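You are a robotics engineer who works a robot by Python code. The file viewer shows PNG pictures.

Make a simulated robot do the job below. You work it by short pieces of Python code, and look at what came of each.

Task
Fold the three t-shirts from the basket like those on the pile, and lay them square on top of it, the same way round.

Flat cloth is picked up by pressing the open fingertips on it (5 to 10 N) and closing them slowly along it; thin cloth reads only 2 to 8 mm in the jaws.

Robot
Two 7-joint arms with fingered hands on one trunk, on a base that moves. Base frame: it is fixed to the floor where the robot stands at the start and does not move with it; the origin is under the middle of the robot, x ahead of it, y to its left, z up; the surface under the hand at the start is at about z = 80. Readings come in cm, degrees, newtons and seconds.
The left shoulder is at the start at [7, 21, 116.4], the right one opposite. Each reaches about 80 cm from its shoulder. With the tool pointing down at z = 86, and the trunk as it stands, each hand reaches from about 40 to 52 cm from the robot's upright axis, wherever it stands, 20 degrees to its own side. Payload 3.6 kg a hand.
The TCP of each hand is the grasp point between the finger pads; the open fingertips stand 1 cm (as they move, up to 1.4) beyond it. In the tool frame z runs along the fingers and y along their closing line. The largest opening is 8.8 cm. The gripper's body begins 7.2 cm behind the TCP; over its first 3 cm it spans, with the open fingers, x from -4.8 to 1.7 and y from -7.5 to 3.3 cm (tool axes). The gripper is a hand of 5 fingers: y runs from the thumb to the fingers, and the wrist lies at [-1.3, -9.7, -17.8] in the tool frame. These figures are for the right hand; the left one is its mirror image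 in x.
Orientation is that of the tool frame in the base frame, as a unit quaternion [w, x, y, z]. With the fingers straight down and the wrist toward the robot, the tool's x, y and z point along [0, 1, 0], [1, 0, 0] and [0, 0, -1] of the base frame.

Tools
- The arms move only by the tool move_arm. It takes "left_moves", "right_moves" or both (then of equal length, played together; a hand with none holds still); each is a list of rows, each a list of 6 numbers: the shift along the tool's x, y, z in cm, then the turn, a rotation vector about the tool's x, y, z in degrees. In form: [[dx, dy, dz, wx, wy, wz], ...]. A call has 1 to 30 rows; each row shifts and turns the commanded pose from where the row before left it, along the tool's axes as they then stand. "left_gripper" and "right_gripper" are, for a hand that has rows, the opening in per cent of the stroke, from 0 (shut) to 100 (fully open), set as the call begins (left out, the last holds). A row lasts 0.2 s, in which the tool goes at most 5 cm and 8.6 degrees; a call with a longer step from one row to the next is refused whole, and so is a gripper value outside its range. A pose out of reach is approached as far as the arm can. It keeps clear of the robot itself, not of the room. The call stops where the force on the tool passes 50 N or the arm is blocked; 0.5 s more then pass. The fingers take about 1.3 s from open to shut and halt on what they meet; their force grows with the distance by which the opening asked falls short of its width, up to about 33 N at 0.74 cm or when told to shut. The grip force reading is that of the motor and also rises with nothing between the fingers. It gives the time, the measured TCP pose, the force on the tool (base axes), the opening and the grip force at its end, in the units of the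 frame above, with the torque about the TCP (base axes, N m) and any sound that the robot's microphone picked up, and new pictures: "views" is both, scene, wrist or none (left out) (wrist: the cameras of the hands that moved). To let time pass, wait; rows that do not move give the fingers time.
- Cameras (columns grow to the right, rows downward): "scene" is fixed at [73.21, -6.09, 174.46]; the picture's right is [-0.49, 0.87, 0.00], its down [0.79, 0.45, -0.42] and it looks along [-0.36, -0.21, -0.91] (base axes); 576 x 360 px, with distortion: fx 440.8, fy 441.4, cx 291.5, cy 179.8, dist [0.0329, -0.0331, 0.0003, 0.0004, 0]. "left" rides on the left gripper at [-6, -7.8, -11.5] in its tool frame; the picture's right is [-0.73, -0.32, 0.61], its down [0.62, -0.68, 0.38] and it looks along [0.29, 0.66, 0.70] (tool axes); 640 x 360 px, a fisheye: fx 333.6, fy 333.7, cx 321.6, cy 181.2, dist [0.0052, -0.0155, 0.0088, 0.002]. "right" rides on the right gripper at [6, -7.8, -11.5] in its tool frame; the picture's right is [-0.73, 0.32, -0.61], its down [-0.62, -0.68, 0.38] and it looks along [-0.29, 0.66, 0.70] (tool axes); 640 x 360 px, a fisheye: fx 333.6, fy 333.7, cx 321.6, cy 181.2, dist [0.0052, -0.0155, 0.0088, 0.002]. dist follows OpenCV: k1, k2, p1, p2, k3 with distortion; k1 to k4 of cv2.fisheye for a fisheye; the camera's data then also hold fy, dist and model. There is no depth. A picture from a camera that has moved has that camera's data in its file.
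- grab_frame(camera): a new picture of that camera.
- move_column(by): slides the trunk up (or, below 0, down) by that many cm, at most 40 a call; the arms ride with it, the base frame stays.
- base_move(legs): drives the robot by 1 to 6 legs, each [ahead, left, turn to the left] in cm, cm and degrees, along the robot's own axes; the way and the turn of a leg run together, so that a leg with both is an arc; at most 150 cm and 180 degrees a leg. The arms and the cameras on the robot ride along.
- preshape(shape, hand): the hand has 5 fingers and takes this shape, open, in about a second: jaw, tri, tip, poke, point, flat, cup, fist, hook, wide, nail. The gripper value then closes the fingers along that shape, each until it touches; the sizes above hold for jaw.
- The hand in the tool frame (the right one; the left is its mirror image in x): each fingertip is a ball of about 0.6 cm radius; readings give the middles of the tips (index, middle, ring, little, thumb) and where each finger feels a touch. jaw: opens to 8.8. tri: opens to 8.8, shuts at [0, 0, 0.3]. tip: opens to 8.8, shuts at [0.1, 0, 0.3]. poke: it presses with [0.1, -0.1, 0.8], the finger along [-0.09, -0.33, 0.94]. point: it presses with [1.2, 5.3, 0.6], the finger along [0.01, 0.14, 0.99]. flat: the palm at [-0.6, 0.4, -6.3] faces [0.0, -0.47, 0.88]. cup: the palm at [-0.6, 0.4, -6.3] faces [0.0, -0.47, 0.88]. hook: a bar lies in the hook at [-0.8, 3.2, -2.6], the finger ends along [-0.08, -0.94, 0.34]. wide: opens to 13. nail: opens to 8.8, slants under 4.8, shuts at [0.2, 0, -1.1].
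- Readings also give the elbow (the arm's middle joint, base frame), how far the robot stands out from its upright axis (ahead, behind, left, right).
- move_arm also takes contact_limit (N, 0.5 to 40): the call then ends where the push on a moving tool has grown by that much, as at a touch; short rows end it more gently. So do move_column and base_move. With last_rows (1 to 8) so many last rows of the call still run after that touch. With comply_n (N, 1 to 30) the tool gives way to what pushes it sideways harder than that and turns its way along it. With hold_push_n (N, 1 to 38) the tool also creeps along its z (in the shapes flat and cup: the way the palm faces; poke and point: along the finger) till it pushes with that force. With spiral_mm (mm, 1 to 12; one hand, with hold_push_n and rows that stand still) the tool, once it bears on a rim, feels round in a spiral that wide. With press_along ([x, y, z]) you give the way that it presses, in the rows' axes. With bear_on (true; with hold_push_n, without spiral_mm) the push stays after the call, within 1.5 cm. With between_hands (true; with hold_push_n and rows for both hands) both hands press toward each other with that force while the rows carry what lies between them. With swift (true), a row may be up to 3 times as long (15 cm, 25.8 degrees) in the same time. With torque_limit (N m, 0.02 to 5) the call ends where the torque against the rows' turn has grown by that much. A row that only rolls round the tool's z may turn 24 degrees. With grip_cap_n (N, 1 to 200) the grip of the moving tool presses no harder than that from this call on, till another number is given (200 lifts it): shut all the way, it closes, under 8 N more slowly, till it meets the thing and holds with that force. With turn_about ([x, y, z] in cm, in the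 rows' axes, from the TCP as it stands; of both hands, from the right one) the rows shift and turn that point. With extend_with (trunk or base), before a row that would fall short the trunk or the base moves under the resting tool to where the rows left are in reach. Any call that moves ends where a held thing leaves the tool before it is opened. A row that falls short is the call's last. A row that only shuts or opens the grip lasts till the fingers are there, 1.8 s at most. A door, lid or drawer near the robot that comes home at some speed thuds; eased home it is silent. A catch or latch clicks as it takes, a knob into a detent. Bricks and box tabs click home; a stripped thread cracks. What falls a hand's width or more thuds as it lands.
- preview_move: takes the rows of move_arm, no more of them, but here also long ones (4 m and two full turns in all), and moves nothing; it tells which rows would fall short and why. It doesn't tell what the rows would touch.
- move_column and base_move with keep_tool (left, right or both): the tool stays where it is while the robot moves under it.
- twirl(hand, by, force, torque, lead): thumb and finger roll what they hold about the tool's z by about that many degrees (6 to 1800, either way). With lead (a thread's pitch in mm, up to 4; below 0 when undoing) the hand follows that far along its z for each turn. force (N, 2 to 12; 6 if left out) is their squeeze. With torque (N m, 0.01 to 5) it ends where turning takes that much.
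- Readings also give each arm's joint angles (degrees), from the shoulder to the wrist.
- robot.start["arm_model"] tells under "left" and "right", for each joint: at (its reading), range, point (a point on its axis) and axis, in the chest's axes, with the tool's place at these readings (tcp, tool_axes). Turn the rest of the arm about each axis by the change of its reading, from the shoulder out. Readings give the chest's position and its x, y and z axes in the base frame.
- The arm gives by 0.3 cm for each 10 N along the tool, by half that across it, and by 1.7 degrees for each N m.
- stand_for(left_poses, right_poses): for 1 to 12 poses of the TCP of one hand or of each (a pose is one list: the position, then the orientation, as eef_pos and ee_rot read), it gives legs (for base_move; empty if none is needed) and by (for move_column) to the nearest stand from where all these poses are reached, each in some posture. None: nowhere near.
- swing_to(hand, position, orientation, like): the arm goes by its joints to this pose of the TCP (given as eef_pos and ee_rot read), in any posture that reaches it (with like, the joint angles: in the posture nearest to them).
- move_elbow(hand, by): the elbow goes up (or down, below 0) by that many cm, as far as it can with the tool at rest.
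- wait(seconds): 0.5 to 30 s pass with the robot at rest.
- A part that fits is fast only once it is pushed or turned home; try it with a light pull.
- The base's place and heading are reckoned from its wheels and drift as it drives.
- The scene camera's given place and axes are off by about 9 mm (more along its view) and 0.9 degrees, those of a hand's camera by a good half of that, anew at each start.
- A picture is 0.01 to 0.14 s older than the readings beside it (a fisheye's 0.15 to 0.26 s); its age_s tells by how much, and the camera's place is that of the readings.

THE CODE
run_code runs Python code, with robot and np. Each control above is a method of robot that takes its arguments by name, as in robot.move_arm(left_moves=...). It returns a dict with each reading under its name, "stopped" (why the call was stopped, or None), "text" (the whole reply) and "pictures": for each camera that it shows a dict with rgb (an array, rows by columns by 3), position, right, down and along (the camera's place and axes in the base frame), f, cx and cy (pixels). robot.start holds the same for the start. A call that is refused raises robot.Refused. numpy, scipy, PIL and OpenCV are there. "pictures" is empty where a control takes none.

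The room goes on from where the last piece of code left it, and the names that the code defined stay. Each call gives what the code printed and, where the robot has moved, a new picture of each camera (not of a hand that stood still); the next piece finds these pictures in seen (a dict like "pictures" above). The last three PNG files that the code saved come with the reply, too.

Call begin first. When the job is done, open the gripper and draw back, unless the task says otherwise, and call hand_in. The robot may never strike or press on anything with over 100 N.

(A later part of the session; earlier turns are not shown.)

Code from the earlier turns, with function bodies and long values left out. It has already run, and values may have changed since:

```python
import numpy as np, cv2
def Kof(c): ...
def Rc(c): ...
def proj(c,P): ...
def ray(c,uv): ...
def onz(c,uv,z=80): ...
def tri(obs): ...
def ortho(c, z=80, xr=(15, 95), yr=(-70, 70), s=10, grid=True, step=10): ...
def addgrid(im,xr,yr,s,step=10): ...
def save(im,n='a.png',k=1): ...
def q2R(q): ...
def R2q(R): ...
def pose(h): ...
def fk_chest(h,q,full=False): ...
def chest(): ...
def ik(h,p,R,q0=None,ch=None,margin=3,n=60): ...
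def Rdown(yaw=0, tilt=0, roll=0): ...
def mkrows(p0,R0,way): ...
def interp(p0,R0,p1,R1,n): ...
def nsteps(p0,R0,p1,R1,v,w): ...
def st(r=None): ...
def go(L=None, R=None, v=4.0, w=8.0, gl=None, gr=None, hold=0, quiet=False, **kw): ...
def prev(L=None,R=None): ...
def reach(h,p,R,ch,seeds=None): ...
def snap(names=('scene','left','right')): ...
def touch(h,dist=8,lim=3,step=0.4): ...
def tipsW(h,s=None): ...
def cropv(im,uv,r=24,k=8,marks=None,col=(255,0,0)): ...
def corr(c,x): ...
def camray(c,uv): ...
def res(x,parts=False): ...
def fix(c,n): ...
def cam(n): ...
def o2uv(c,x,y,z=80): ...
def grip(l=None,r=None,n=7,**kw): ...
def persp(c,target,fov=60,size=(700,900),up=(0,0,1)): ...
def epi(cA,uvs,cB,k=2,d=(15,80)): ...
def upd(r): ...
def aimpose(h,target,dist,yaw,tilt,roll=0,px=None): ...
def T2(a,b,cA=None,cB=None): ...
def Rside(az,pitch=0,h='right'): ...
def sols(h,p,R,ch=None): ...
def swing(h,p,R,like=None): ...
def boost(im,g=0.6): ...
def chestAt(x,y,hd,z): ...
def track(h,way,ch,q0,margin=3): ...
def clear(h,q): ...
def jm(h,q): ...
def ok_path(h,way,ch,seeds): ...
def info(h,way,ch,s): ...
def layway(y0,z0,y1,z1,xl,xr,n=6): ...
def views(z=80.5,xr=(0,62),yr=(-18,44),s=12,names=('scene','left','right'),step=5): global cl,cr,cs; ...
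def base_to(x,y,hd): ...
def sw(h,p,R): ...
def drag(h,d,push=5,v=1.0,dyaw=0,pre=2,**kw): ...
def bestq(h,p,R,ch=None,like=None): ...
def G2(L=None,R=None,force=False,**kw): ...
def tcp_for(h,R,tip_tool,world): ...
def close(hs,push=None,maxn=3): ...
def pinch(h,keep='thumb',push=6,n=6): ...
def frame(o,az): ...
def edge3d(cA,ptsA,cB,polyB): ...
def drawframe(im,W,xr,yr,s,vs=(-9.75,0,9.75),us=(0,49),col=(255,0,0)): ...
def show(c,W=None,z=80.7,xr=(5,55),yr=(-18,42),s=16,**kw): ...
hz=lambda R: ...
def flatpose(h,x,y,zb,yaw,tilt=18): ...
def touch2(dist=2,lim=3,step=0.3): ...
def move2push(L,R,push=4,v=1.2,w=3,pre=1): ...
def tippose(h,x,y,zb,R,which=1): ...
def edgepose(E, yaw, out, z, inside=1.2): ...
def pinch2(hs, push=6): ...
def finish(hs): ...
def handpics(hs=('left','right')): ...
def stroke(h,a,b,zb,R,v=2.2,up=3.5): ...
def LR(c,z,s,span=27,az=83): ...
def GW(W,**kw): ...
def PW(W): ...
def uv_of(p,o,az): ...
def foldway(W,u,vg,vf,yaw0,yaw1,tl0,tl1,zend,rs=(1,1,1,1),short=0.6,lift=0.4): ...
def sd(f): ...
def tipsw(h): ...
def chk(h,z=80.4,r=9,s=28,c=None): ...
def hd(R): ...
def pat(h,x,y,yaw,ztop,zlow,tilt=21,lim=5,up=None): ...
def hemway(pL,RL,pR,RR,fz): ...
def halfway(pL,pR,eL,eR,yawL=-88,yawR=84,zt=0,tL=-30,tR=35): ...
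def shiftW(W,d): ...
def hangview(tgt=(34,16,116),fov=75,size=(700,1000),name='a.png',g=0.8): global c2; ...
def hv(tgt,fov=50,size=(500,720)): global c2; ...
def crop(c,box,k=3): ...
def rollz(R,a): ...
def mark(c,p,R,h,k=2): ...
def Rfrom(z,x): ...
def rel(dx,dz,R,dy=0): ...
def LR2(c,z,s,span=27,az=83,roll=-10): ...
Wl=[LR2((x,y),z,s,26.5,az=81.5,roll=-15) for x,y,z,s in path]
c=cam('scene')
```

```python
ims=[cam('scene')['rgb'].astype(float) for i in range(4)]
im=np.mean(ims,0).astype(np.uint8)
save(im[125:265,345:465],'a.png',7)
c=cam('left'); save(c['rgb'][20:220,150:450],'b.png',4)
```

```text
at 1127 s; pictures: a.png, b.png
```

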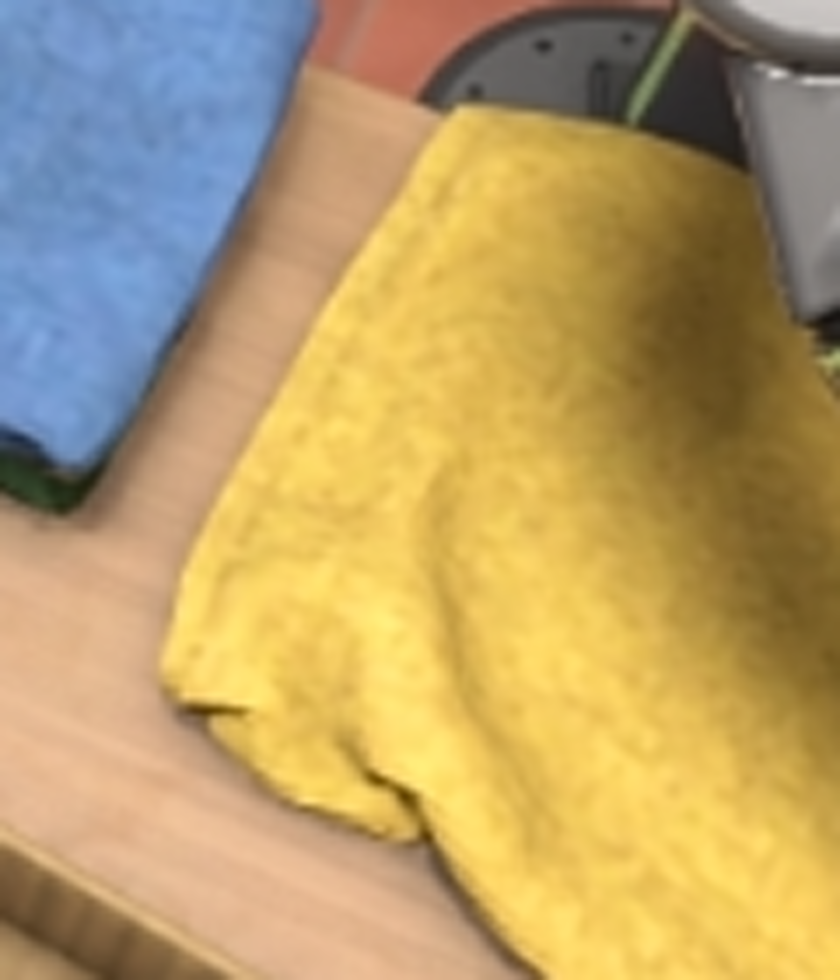

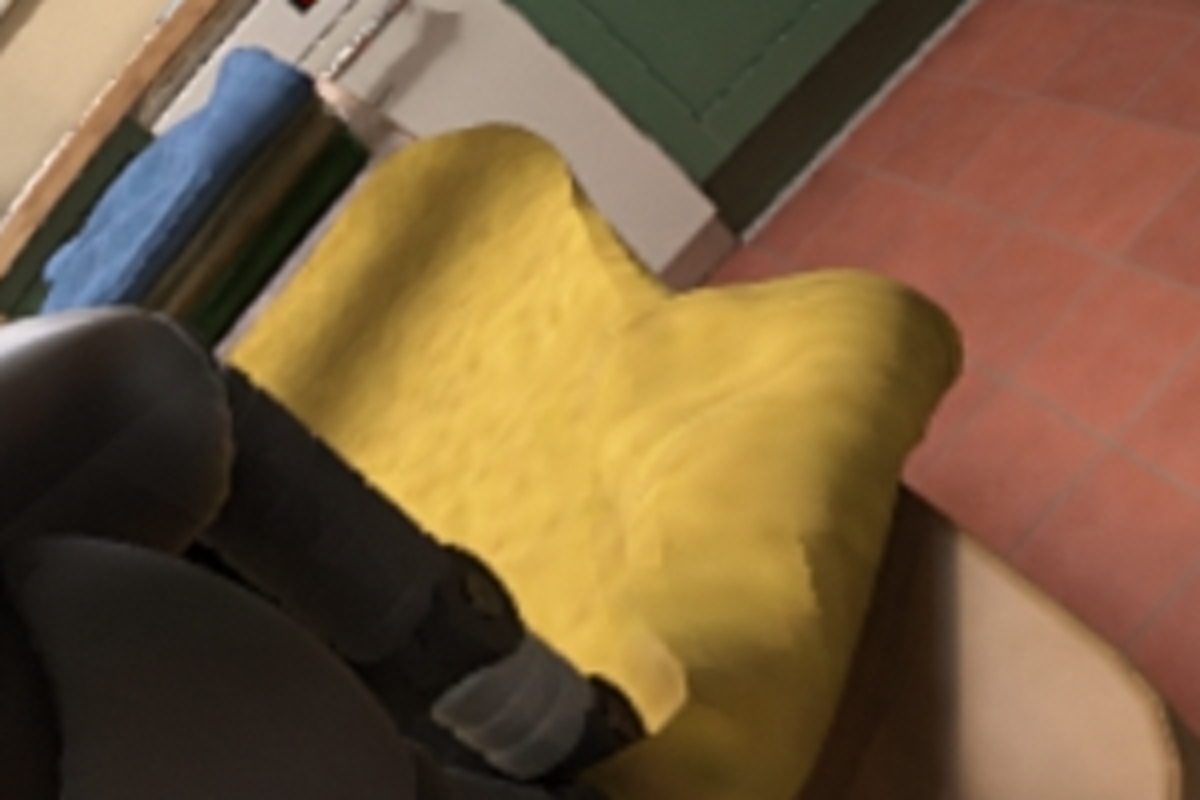

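```python
GW([Wl[6],Wl[5],Wl[4],Wl[3],LR2((23.0,-8.5),123,1,26.5,81.5) if False else Wl[2]],v=3.0)
L0,R0=Wl[0]
G2(L=(L0[0]+np.array([0.3,2,1.5]),L0[1]),R=(R0[0]+np.array([0.3,2,1.5]),R0[1]),v=2)
ims=[cam('scene')['rgb'].astype(float) for i in range(3)]
im=np.mean(ims,0).astype(np.uint8)
save(im[60:260,320:480],'a.png',5)
```

```text
at 1135 s; pictures: scene, right, left, a.png
```

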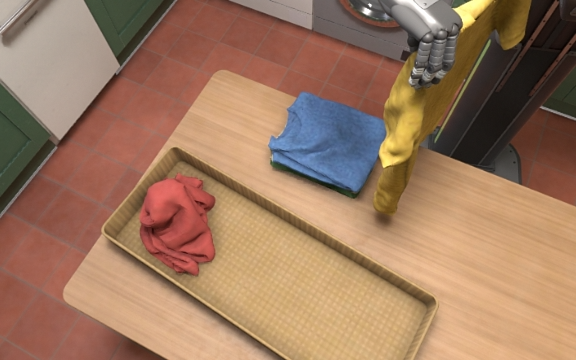

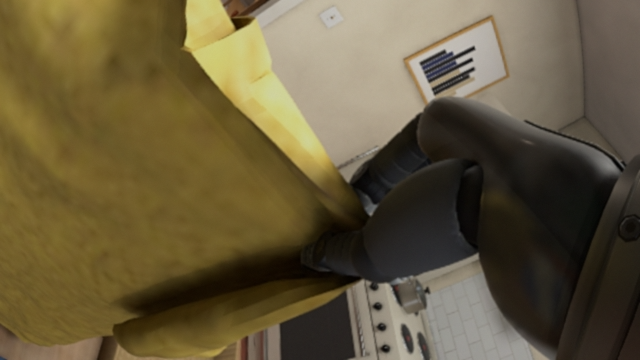

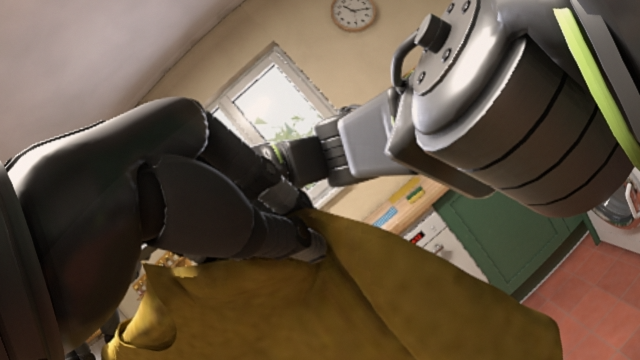

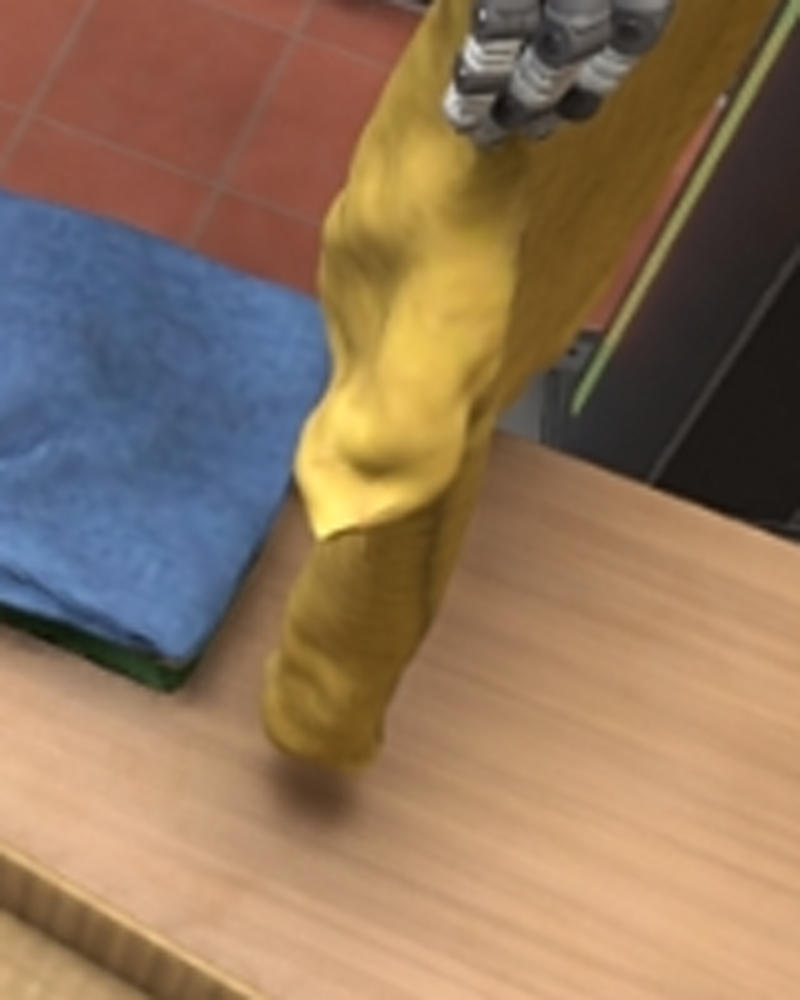

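```python
def Wk(k,cx,cy,z):
    L,R=Wl[k]
    c=(L[0]+R[0])/2
    d=np.array([cx,cy,z])-c
    return ((L[0]+d,L[1]),(R[0]+d,R[1]))
W2=[Wk(0,22.5,-11.0,128),Wk(1,22.5,-11.0,126.3),Wk(1,22.8,-8.8,124.5),Wk(2,23.4,-4.8,122.5),Wk(3,23.9,-2,119.7),Wk(3,24.3,0.7,117),Wk(4,26.1,12,104.5),Wk(5,27.6,21.5,94),Wk(6,28.8,28.5,86),Wk(7,29.3,31.3,82.6)]
print(PW(W2))
GW(W2[:2],v=2)
robot.wait(seconds=1.0)
im0=cam('scene')['rgb']
GW(W2[2:5],v=2)
im1=cam('scene')['rgb']
save(np.hstack([im0[120:260,340:460],im1[120:260,340:460]]),'a.png',6)
```

```text
every row is in reach
left 
None
at 1141 s; pictures: scene, right, left, a.png
```

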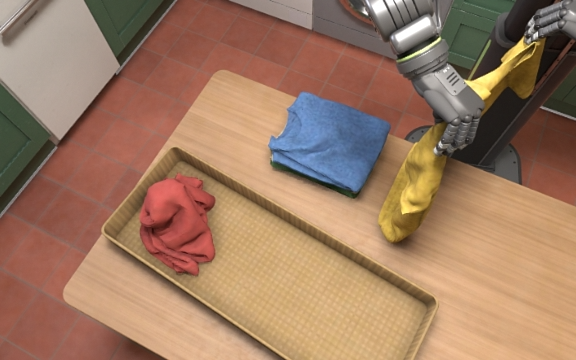

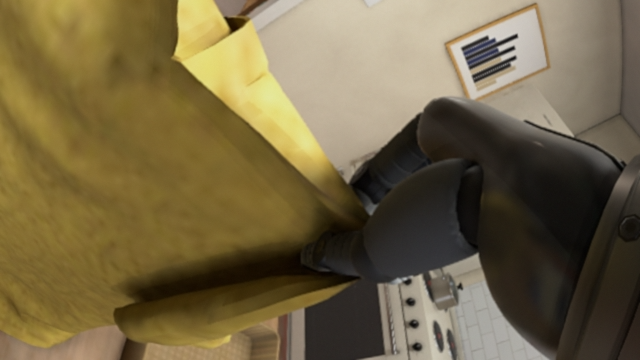

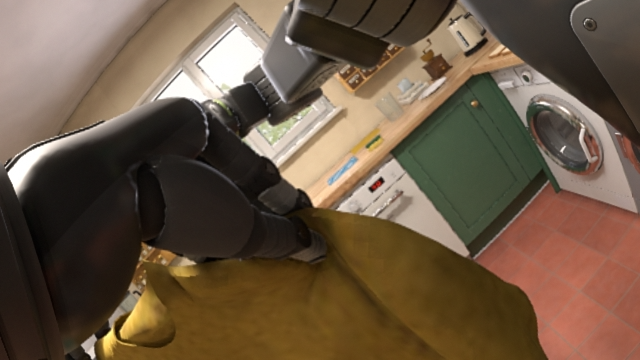

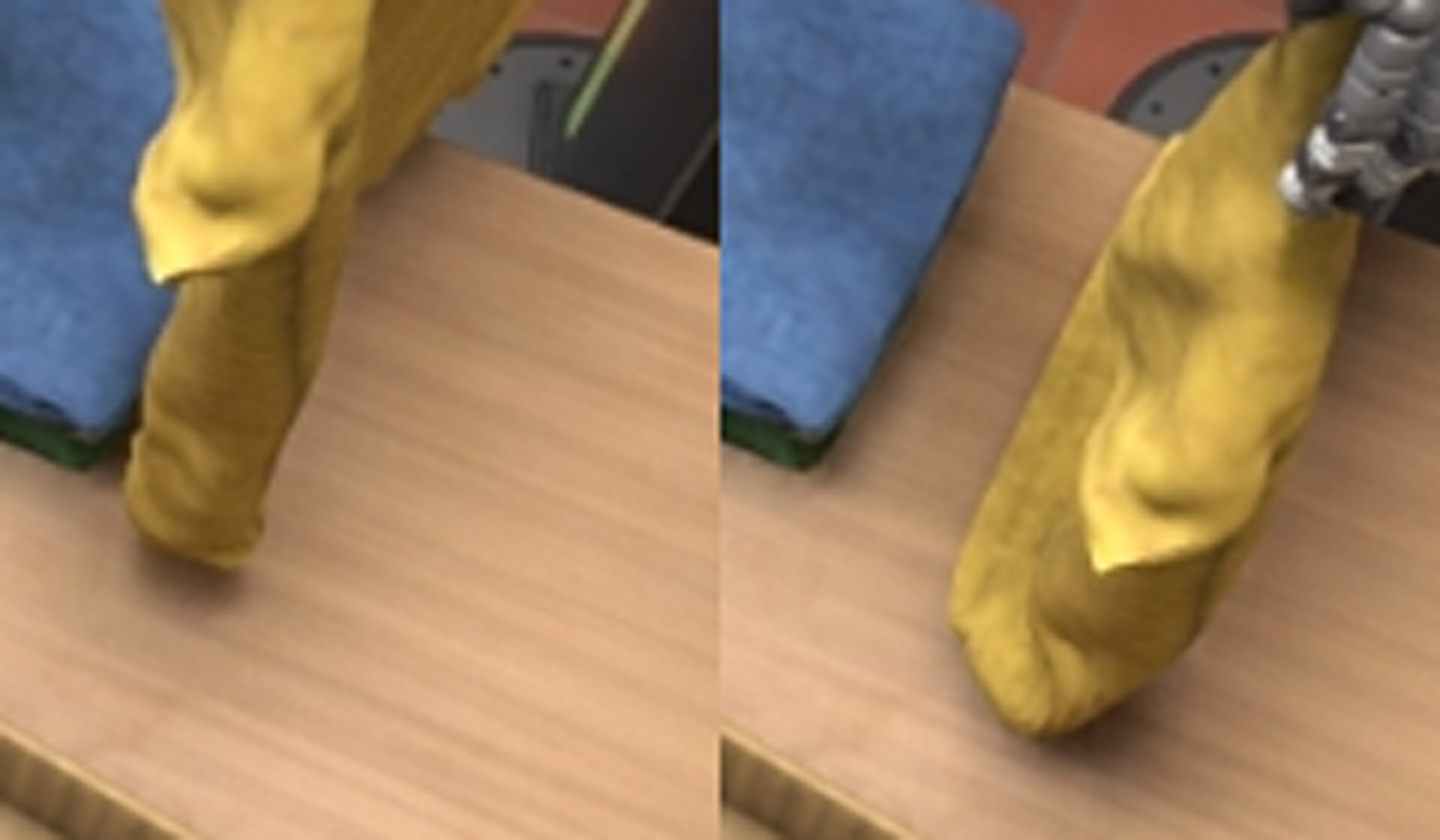

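```python
GW([W2[5],W2[6],W2[7]],v=2.2)
c=cam('scene')
save(c['rgb'][125:325,345:525],'a.png',5)
save(show(c),'b.png')
```

```text
at 1148 s; pictures: scene, right, left, a.png, b.png
```

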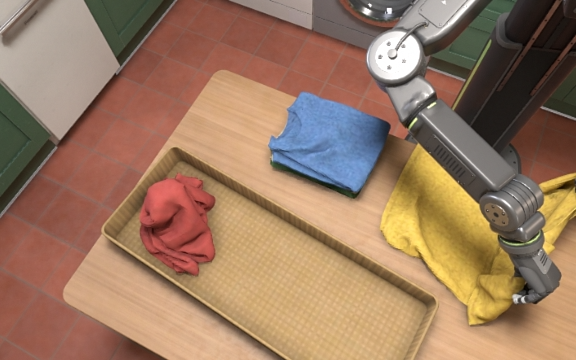

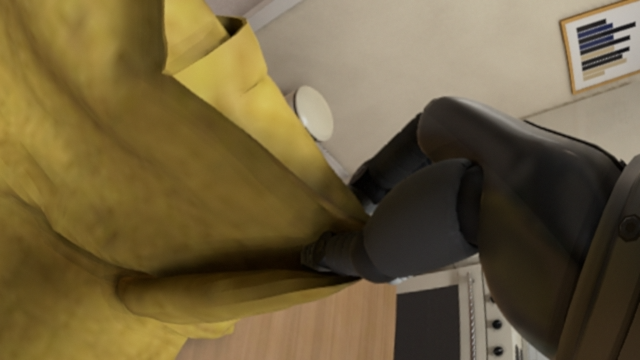

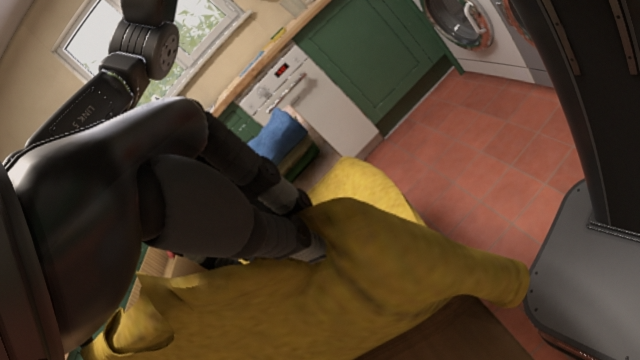

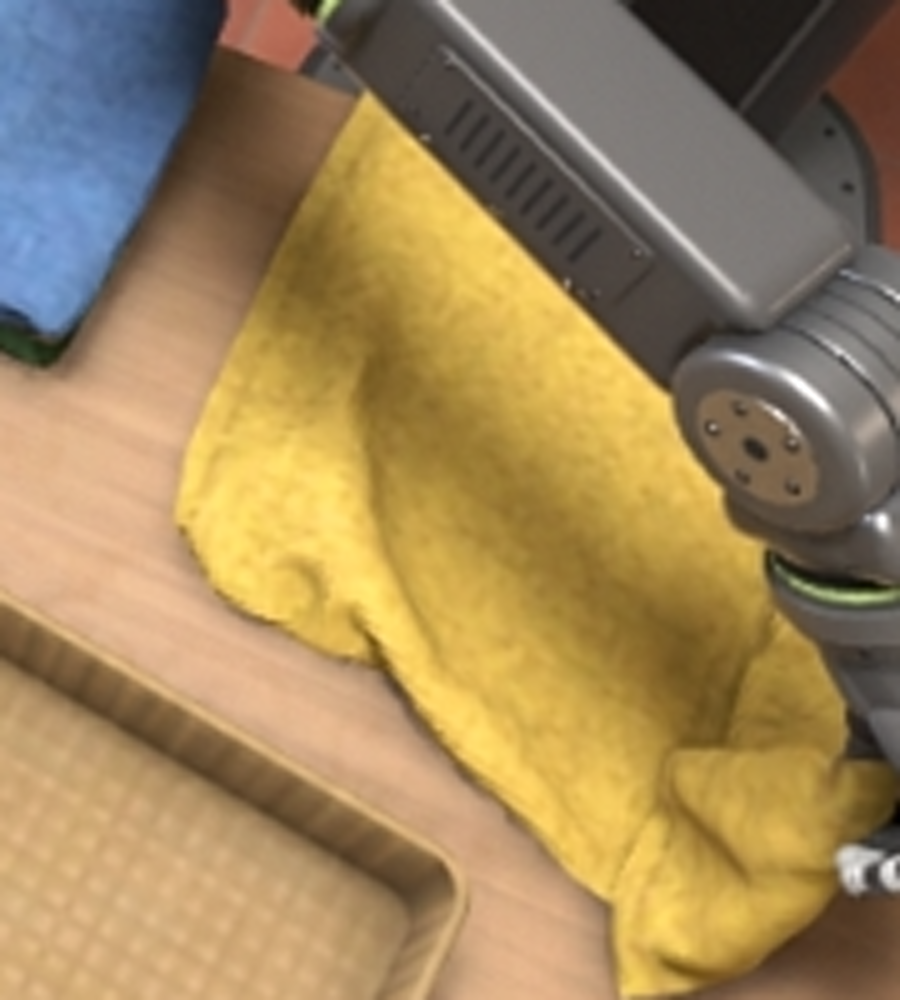

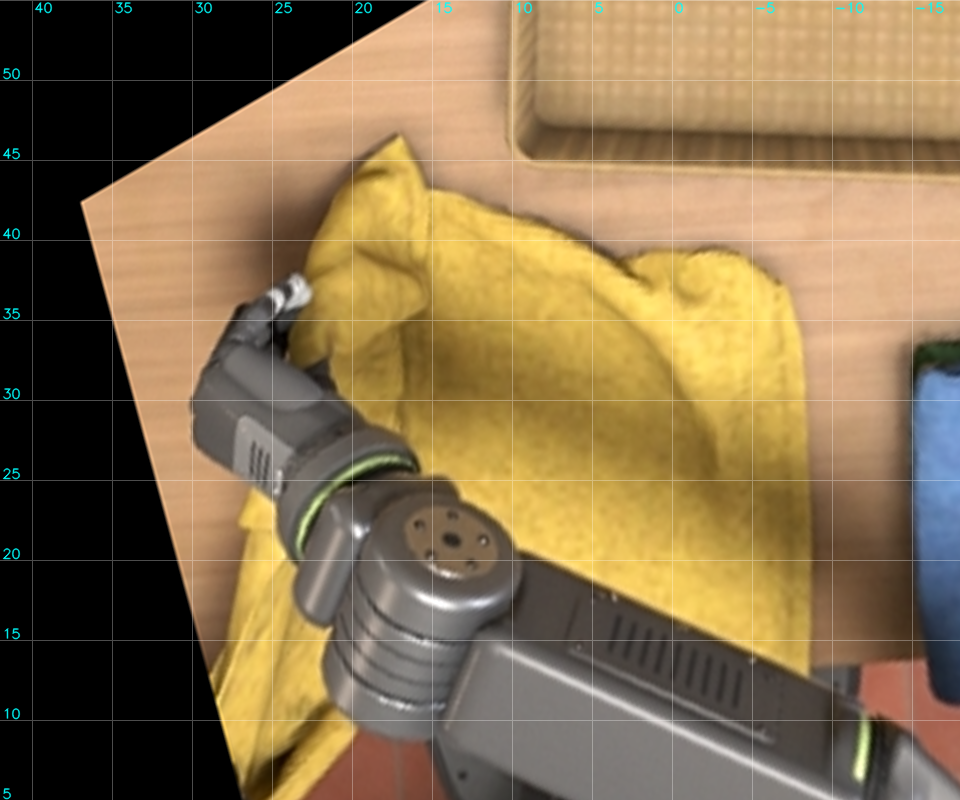

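```python
GW([Wk(6,28.9,29.8,86.3),Wk(7,29.4,32.7,82.6)],v=2.0)
grip(40,40)
pL,RL=pose('left');pR,RR=pose('right')
G2(L=(pL+np.array([0,1.0,5]),RL),R=(pR+np.array([0,1.0,5]),RR),v=1.2)
save(handpics(),'a.png')
```

```text
at 1155 s; pictures: scene, right, left, a.png
```

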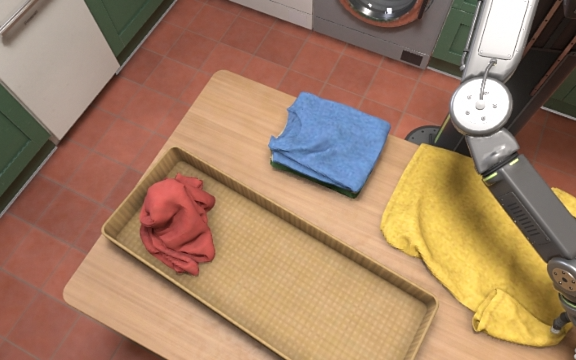

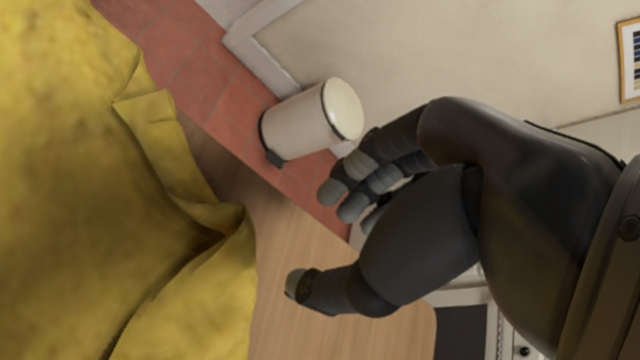

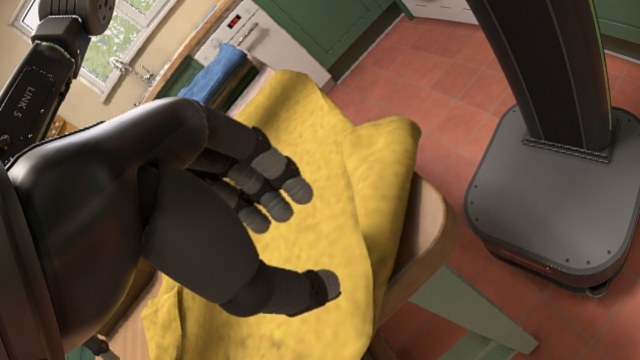

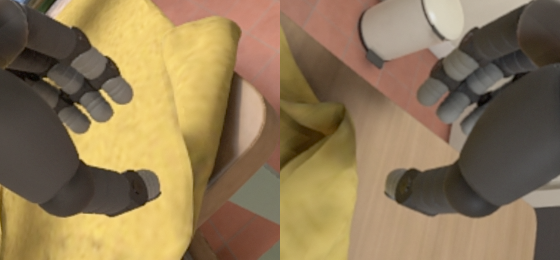

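```python
pL,RL=pose('left');pR,RR=pose('right')
G2(L=(pL+np.array([2,0,14]),RL),R=(pR+np.array([-4,-4,14]),RR),v=3.5)
base_to(-17,13,-5)
st()
r=G2(L=aimpose('left',(24,24,80.5),40,-20,0),R=(np.array([22,-22,108.]),Rdown(-10,15)),v=4)
st()
cL=cam('left');c=cam('scene')
save(show(c),'a.png'); save(show(cL),'b.png')
```

```text
l p=[ 25.6  21.2 101.6] z=[-0.09 -0.14 -0.99] y=[-0.55 -0.82  0.17] F=[0.0, 0.1, -1.1] w=3.61 g=0.0 q=[70, 50, -83, 100, 122, -70, -80]
r p=[ 40.5   5.1 101.4] z=[ 0.22 -0.14 -0.97] y=[0.56 0.83 0.  ] F=[0.0, 0.2, 0.4] w=3.56 g=0.1 q=[59, 27, -63, 93, -128, 63, 172]
base [-17.13, 12.5, -5.0] chest [-16.52, 13.11, 128.25] t=1158.6 stopped=None
Traceback (most recent call last):
  File "code247", line 5, in <module>
    r=G2(L=aimpose('left',(24,24,80.5),40,-20,0),R=(np.array([22,-22,108.]),Rdown(-10,15)),v=4)
  File "code50", line 25, in G2
    if not tx.startswith('every') and not force: raise RuntimeError('\n'.join(l for l in tx.split('\n') if 'fingertips' not in l))
                                                 ^^^^^^^^^^^^^^^^^^^^^^^^^^^^^^^^^^^^^^^^^^^^^^^^^^^^^^^^^^^^^^^^^^^^^^^^^^^^^^^^^
RuntimeError: left hand would fall short: row 1 (row 1: joint 4 at its end (1 is at the shoulder); short by 5.1 cm and 33.0 degrees; the last pose is in reach with the trunk moved by -25.0 cm; with extend_with the robot looks for a place from which the rows are in reach)
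right hand would fall short: row 1 (row 1: joint 6, 7 at its end (1 is at the shoulder); short by 24.1 cm and 49.0 degrees; another posture of the arm reaches the last pose; with extend_with the robot looks for a place from which the rows are in reach)
at 1159 s; pictures: scene, right, left
```

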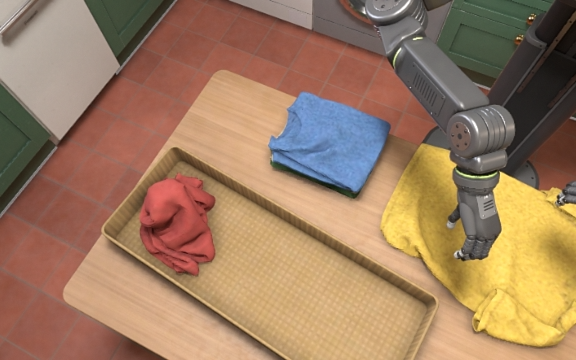

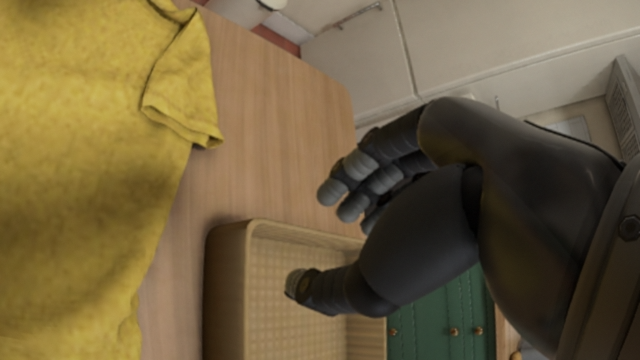

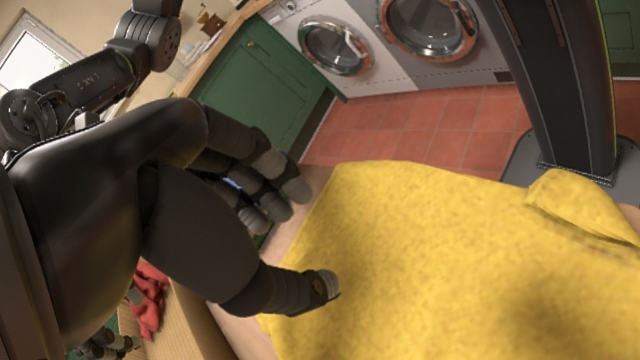

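```python
pR,RR=pose('right')
G2(R=(pR+np.array([-3,-10,8]),RR),v=4)
print(bestq('right',np.array([28,-14,110.]),Rdown(-10,15)))
print([round(j['at']) for j in robot.start['arm_model']['right']['joints']] if 'joints' in robot.start['arm_model']['right'] else robot.start['arm_model']['right'].keys())
print(aimpose('left',(24,24,80.5),40,-20,0), aimpose('left',(27,28,80.5),36,-20,0))
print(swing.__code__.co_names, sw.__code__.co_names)
```

```text
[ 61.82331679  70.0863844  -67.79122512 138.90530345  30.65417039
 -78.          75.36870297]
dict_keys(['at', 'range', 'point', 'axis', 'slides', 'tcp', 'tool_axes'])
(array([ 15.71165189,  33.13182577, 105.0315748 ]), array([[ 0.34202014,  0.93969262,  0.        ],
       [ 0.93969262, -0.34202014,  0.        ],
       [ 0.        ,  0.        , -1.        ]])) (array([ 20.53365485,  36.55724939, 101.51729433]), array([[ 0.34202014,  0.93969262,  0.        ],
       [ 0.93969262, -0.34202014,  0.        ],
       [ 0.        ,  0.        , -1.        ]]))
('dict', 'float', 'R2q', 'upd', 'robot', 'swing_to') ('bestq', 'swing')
at 1160 s; pictures: scene, right
```

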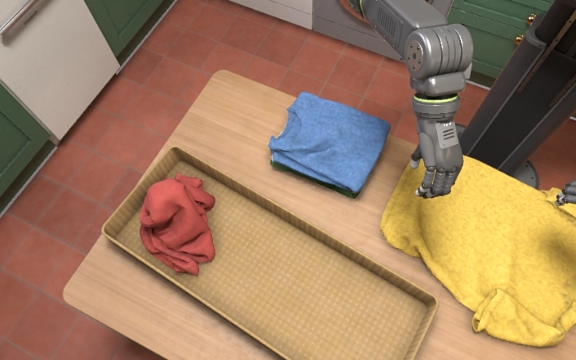

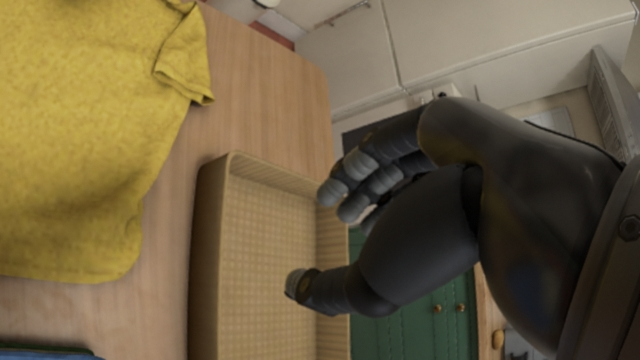

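```python
cR=cam('right')
print(robot.start['arm_model']['right']['at'], robot.start['arm_model']['right']['range'])
print(bestq('right',np.array([32,-16,106.]),Rdown(-10,25)))
sw('right',np.array([32,-16,106.]),Rdown(-10,25))
st()
print(prev(L=aimpose('left',(27,28,80.5),36,-20,0)))
save(show(cR),'a.png')
```

```text
[56.65, 116.13, -31.79, 118.17, 107.91, -70.32, 13.45] [[-66.0, 170.0], [-23.0, 147.0], [-147.0, 147.0], [2.0, 144.0], [-164.0, 164.0], [-81.0, 81.0], [-172.0, 172.0]]
[ 50.3465011   68.71803177 -68.09595716 131.24686275   8.91711569
 -66.92850189  80.38601438]
l p=[ 25.7  21.  101.5] z=[-0.1  -0.14 -0.99] y=[-0.55 -0.82  0.17] F=[-0.2, 0.4, -0.9] w=3.61 g=0.1 q=[70, 49, -83, 99, 122, -70, -80]
r p=[ 32. -16. 106.] z=[ 0.42 -0.07 -0.91] y=[ 0.89 -0.16  0.42] F=[0.2, 0.1, 0.9] w=3.56 g=0.0 q=[50, 69, -68, 132, 8, -67, 81]
base [-17.13, 12.5, -4.9] chest [-16.74, 13.16, 128.45] t=1163.5 stopped=None
left hand would fall short: row 1 (row 1: joint 4 at its end (1 is at the shoulder); short by 1.0 cm and 7.0 degrees; the last pose is in reach with the trunk moved by 5.0 cm; with extend_with the robot looks for a place from which the rows are in reach)
left fingertips at the last pose, as now bent (base frame): [[22.6, 35.4, 101.2], [23.0, 36.8, 101.2], [23.6, 38.0, 101.5], [24.2, 39.2, 102.5], [18.2, 37.6, 101.3]]
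at 1164 s; pictures: scene, right, a.png
```

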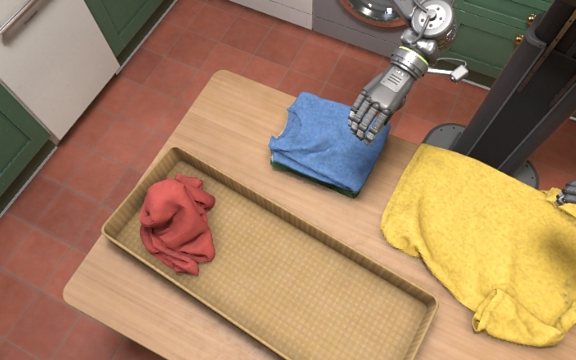

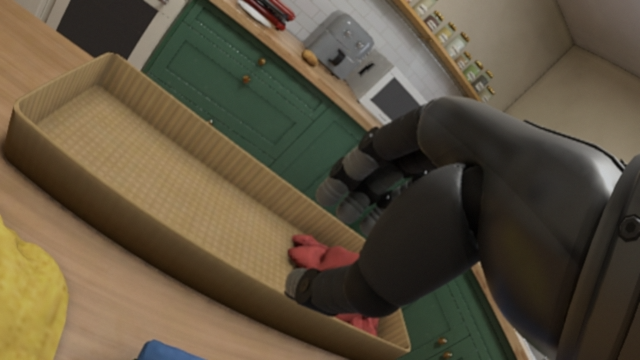

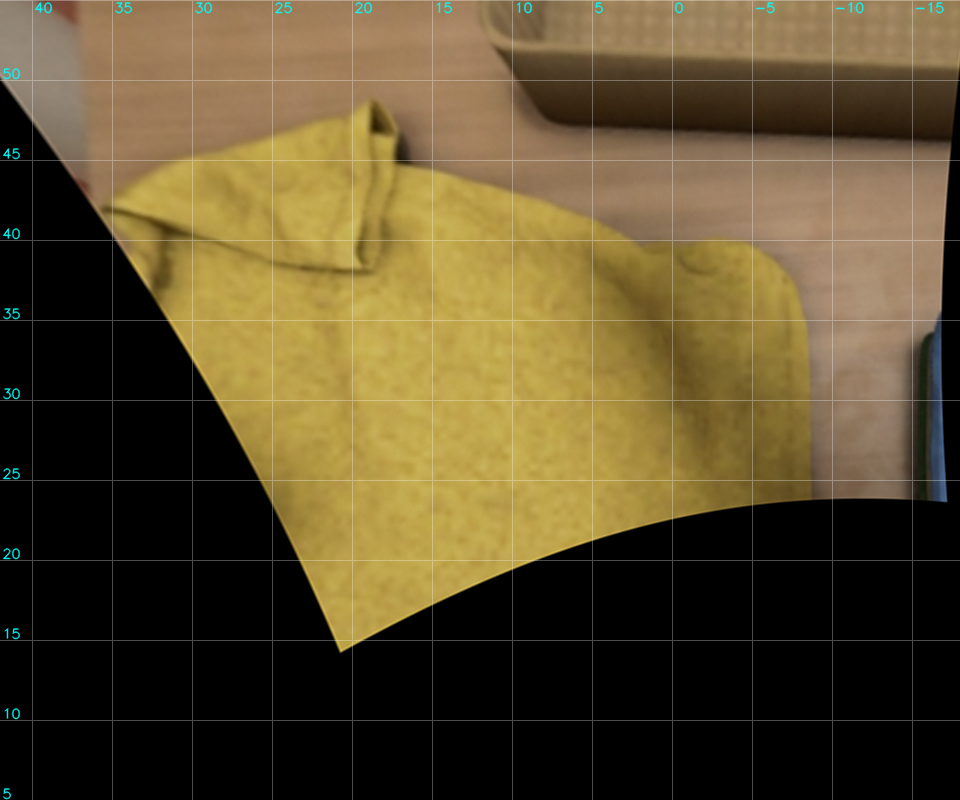

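```python
p,R=aimpose('left',(27,28,80.5),35,-28,0)
p=p+np.array([2.5,0,0])
print(prev(L=(p,R)))
G2(L=(p,R),v=4)
cL=cam('left');c=cam('scene')
save(show(c),'a.png'); save(show(cL),'b.png')
st()
```

```text
every row is in reach
left fingertips at the last pose, as now bent (base frame): [[26.6, 35.7, 100.4], [27.2, 37.0, 100.4], [27.9, 38.2, 100.7], [28.7, 39.3, 101.7], [22.5, 38.5, 100.5]]
l p=[ 24.7  37.2 100.6] z=[ 0. -0. -1.] y=[ 0.89 -0.47  0.  ] F=[0.3, 0.4, 0.1] w=3.61 g=0.1 q=[64, 89, -85, 136, 52, -43, 37]
r p=[ 31.9 -16.  106.1] z=[ 0.42 -0.07 -0.91] y=[ 0.89 -0.16  0.42] F=[-0.6, 0.2, -0.2] w=3.56 g=0.0 q=[52, 69, -68, 132, 10, -68, 80]
base [-17.13, 12.5, -4.9] chest [-16.82, 13.1, 127.74] t=1166.5 stopped=None
at 1167 s; pictures: scene, left, a.png, b.png
```

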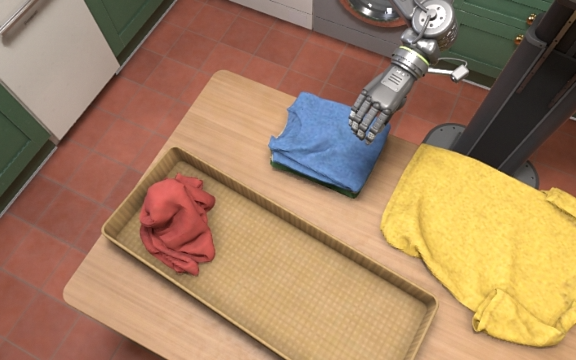

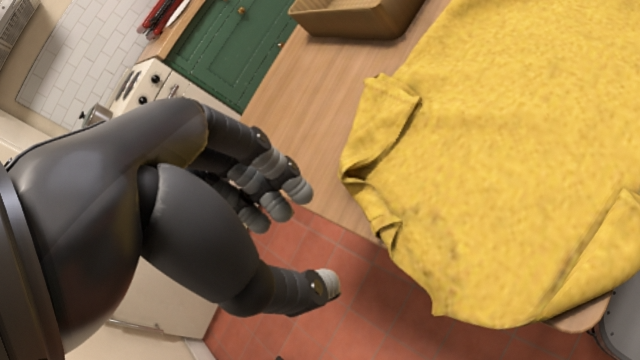

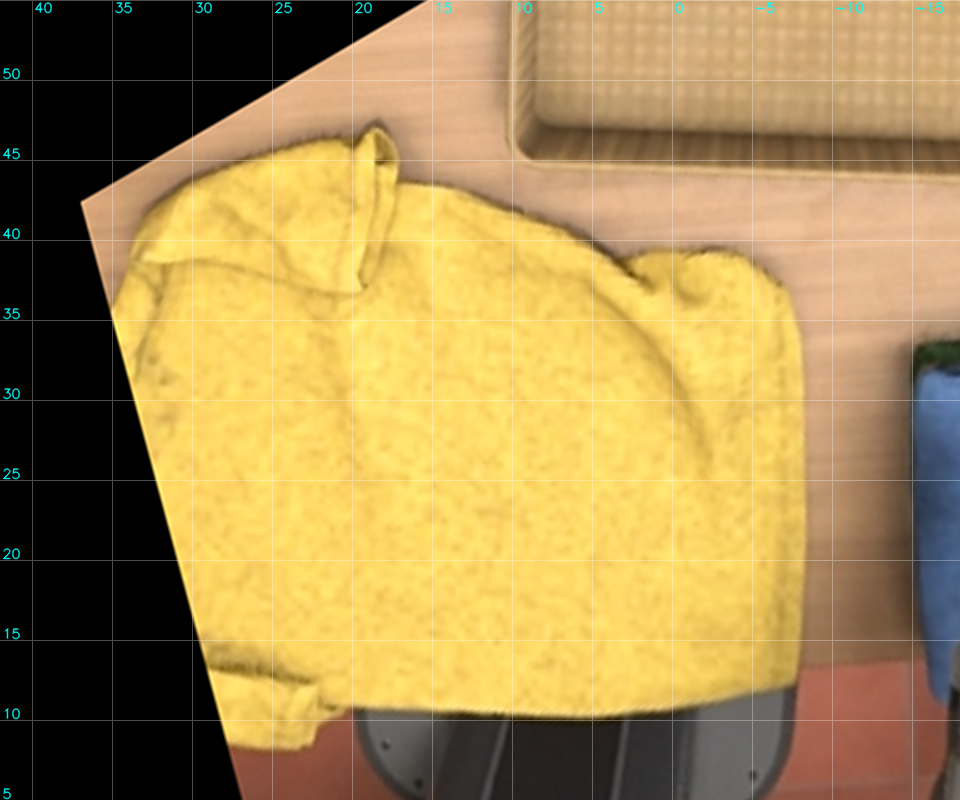

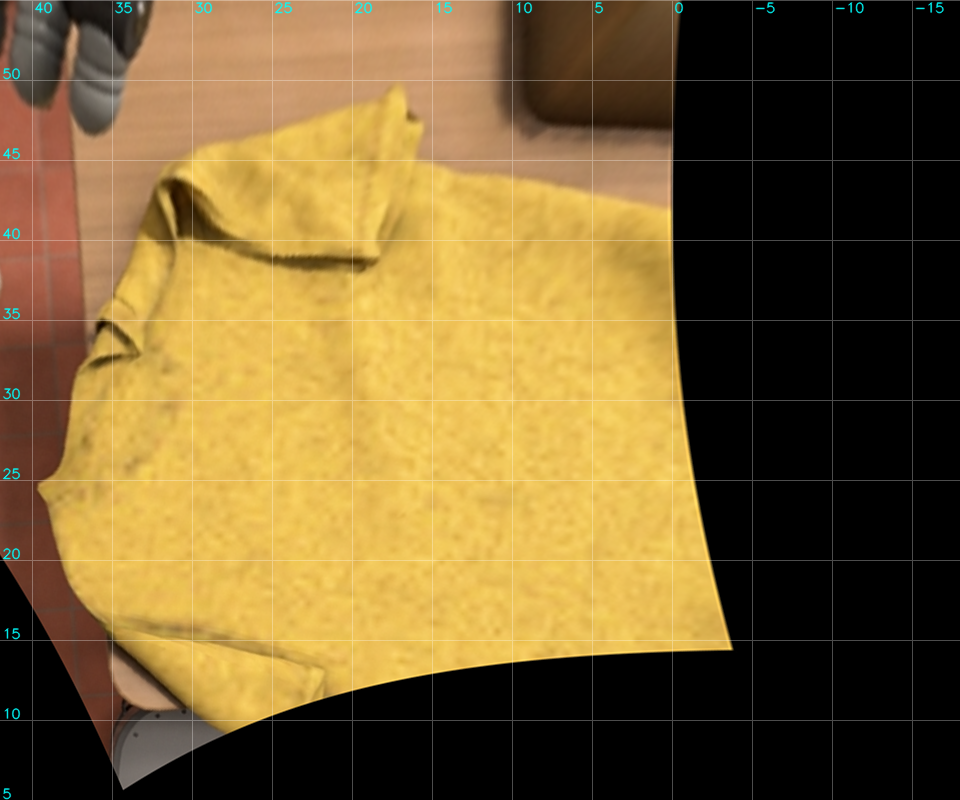

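```python
for yaw in (50,65,80):
  for tl in (0,15):
    p,R=aimpose('right',(35,-6,80.5),25,yaw,tl)
    print(yaw,tl,np.round(p,1),prev(R=(p,R))[:110].split('\n')[0])
```

```text
50 0 [ 36.8 -12.5  91.5] every row is in reach
50 15 [ 35.  -14.5  90.1] every row is in reach
65 0 [ 38.4 -11.8  91.5] every row is in reach
65 15 [ 37.2 -14.2  90.1] every row is in reach
80 0 [ 39.8 -10.7  91.5] every row is in reach
80 15 [ 39.3 -13.4  90.1] every row is in reach
at 1167 s; pictures: scene
```

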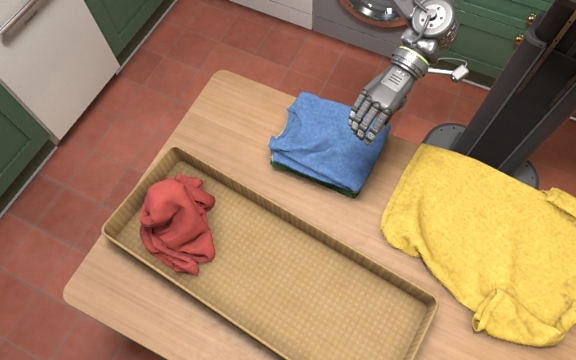

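```python
G2(R=(np.array([38,-14,97.]),Rdown(65,20)),v=4)
G2(R=(np.array([39,-14.5,89.]),Rdown(70,25)),v=3)
cR=cam('right')
save(boost(persp(cR,(31,-6,80.5),fov=75,size=(650,1000))['rgb'],0.8),'a.png')
save(show(cR,xr=(10,50),yr=(-16,16),s=22),'b.png')
```

```text
at 1171 s; pictures: scene, right, a.png, b.png
```

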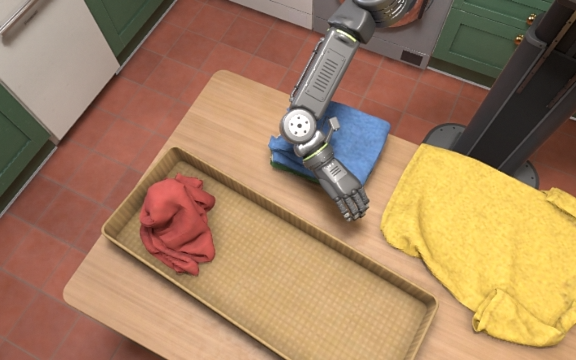

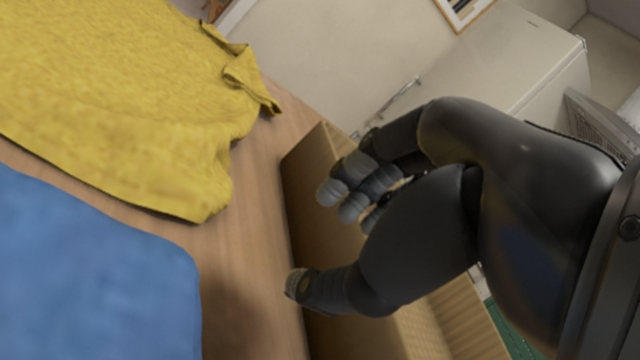

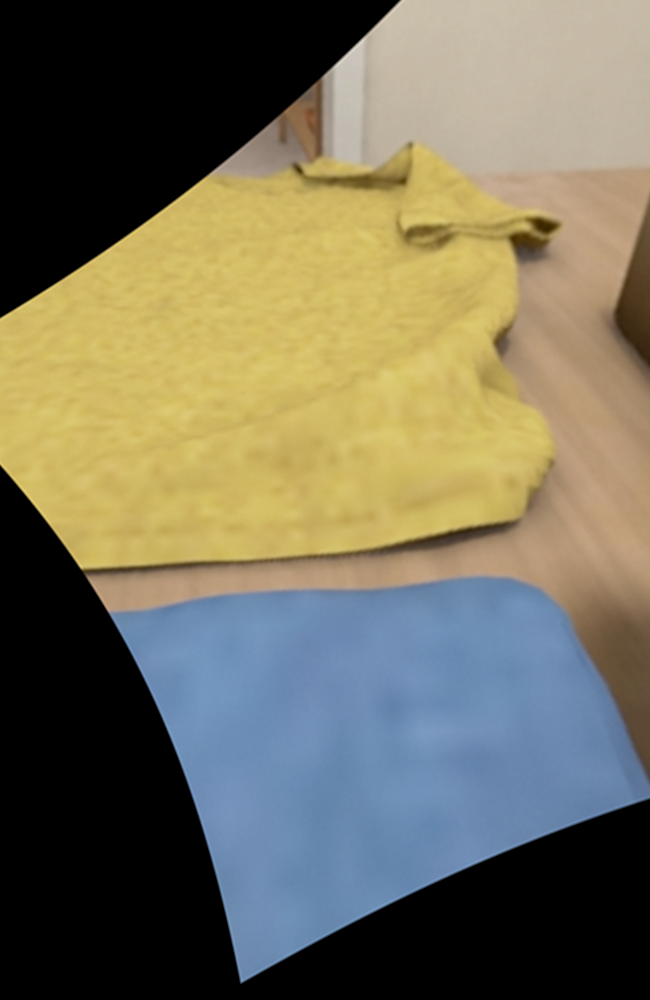

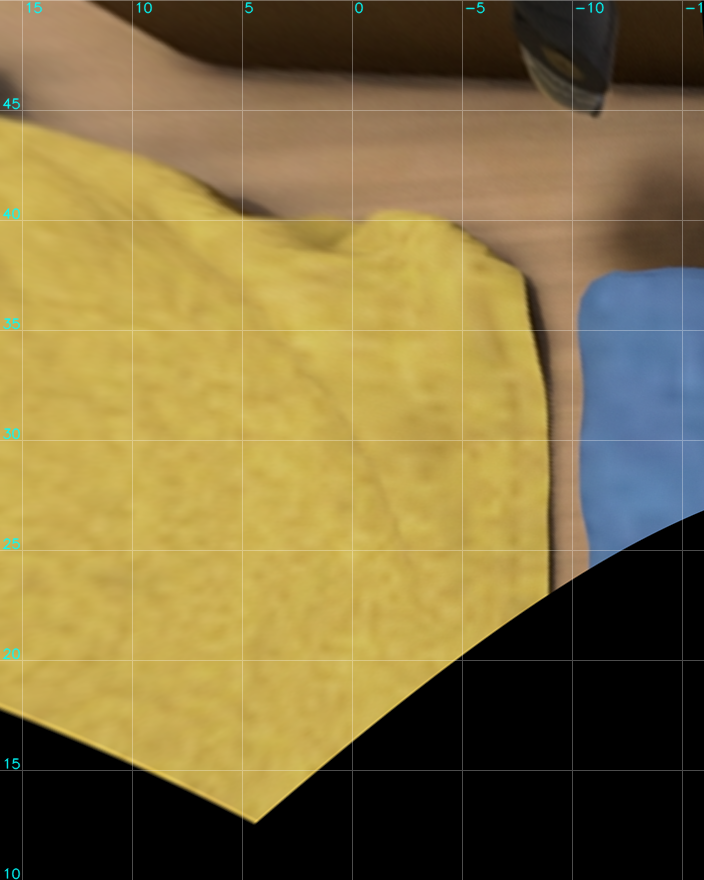

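```python
p,R=edgepose((33.5,-8.6),85,'thumb',83.5)
print(p,prev(R=(p+np.array([0,0,4]),R))[:100])
G2(R=(p+np.array([0,0,4]),R),v=3,gr=45)
G2(R=(p,R),v=2)
print(tipsw('right'))
im=chk('right')
if im is not None: save(im,'a.png')
```

```text
[33.60458689 -7.40456636 83.5       ] every row is in reach
right fingertips at the last pose, as now bent (base frame): [[33.2, -5.0, 87.
[[33.16025964 -4.72198918 83.46667829]
 [34.57527823 -4.95485629 83.42932467]
 [36.03513858 -4.90505357 83.72466758]
 [37.20926655 -4.90271286 84.70630806]
 [33.2675425  -9.87273231 83.02618362]]
at 1173 s; pictures: scene, right, a.png
```

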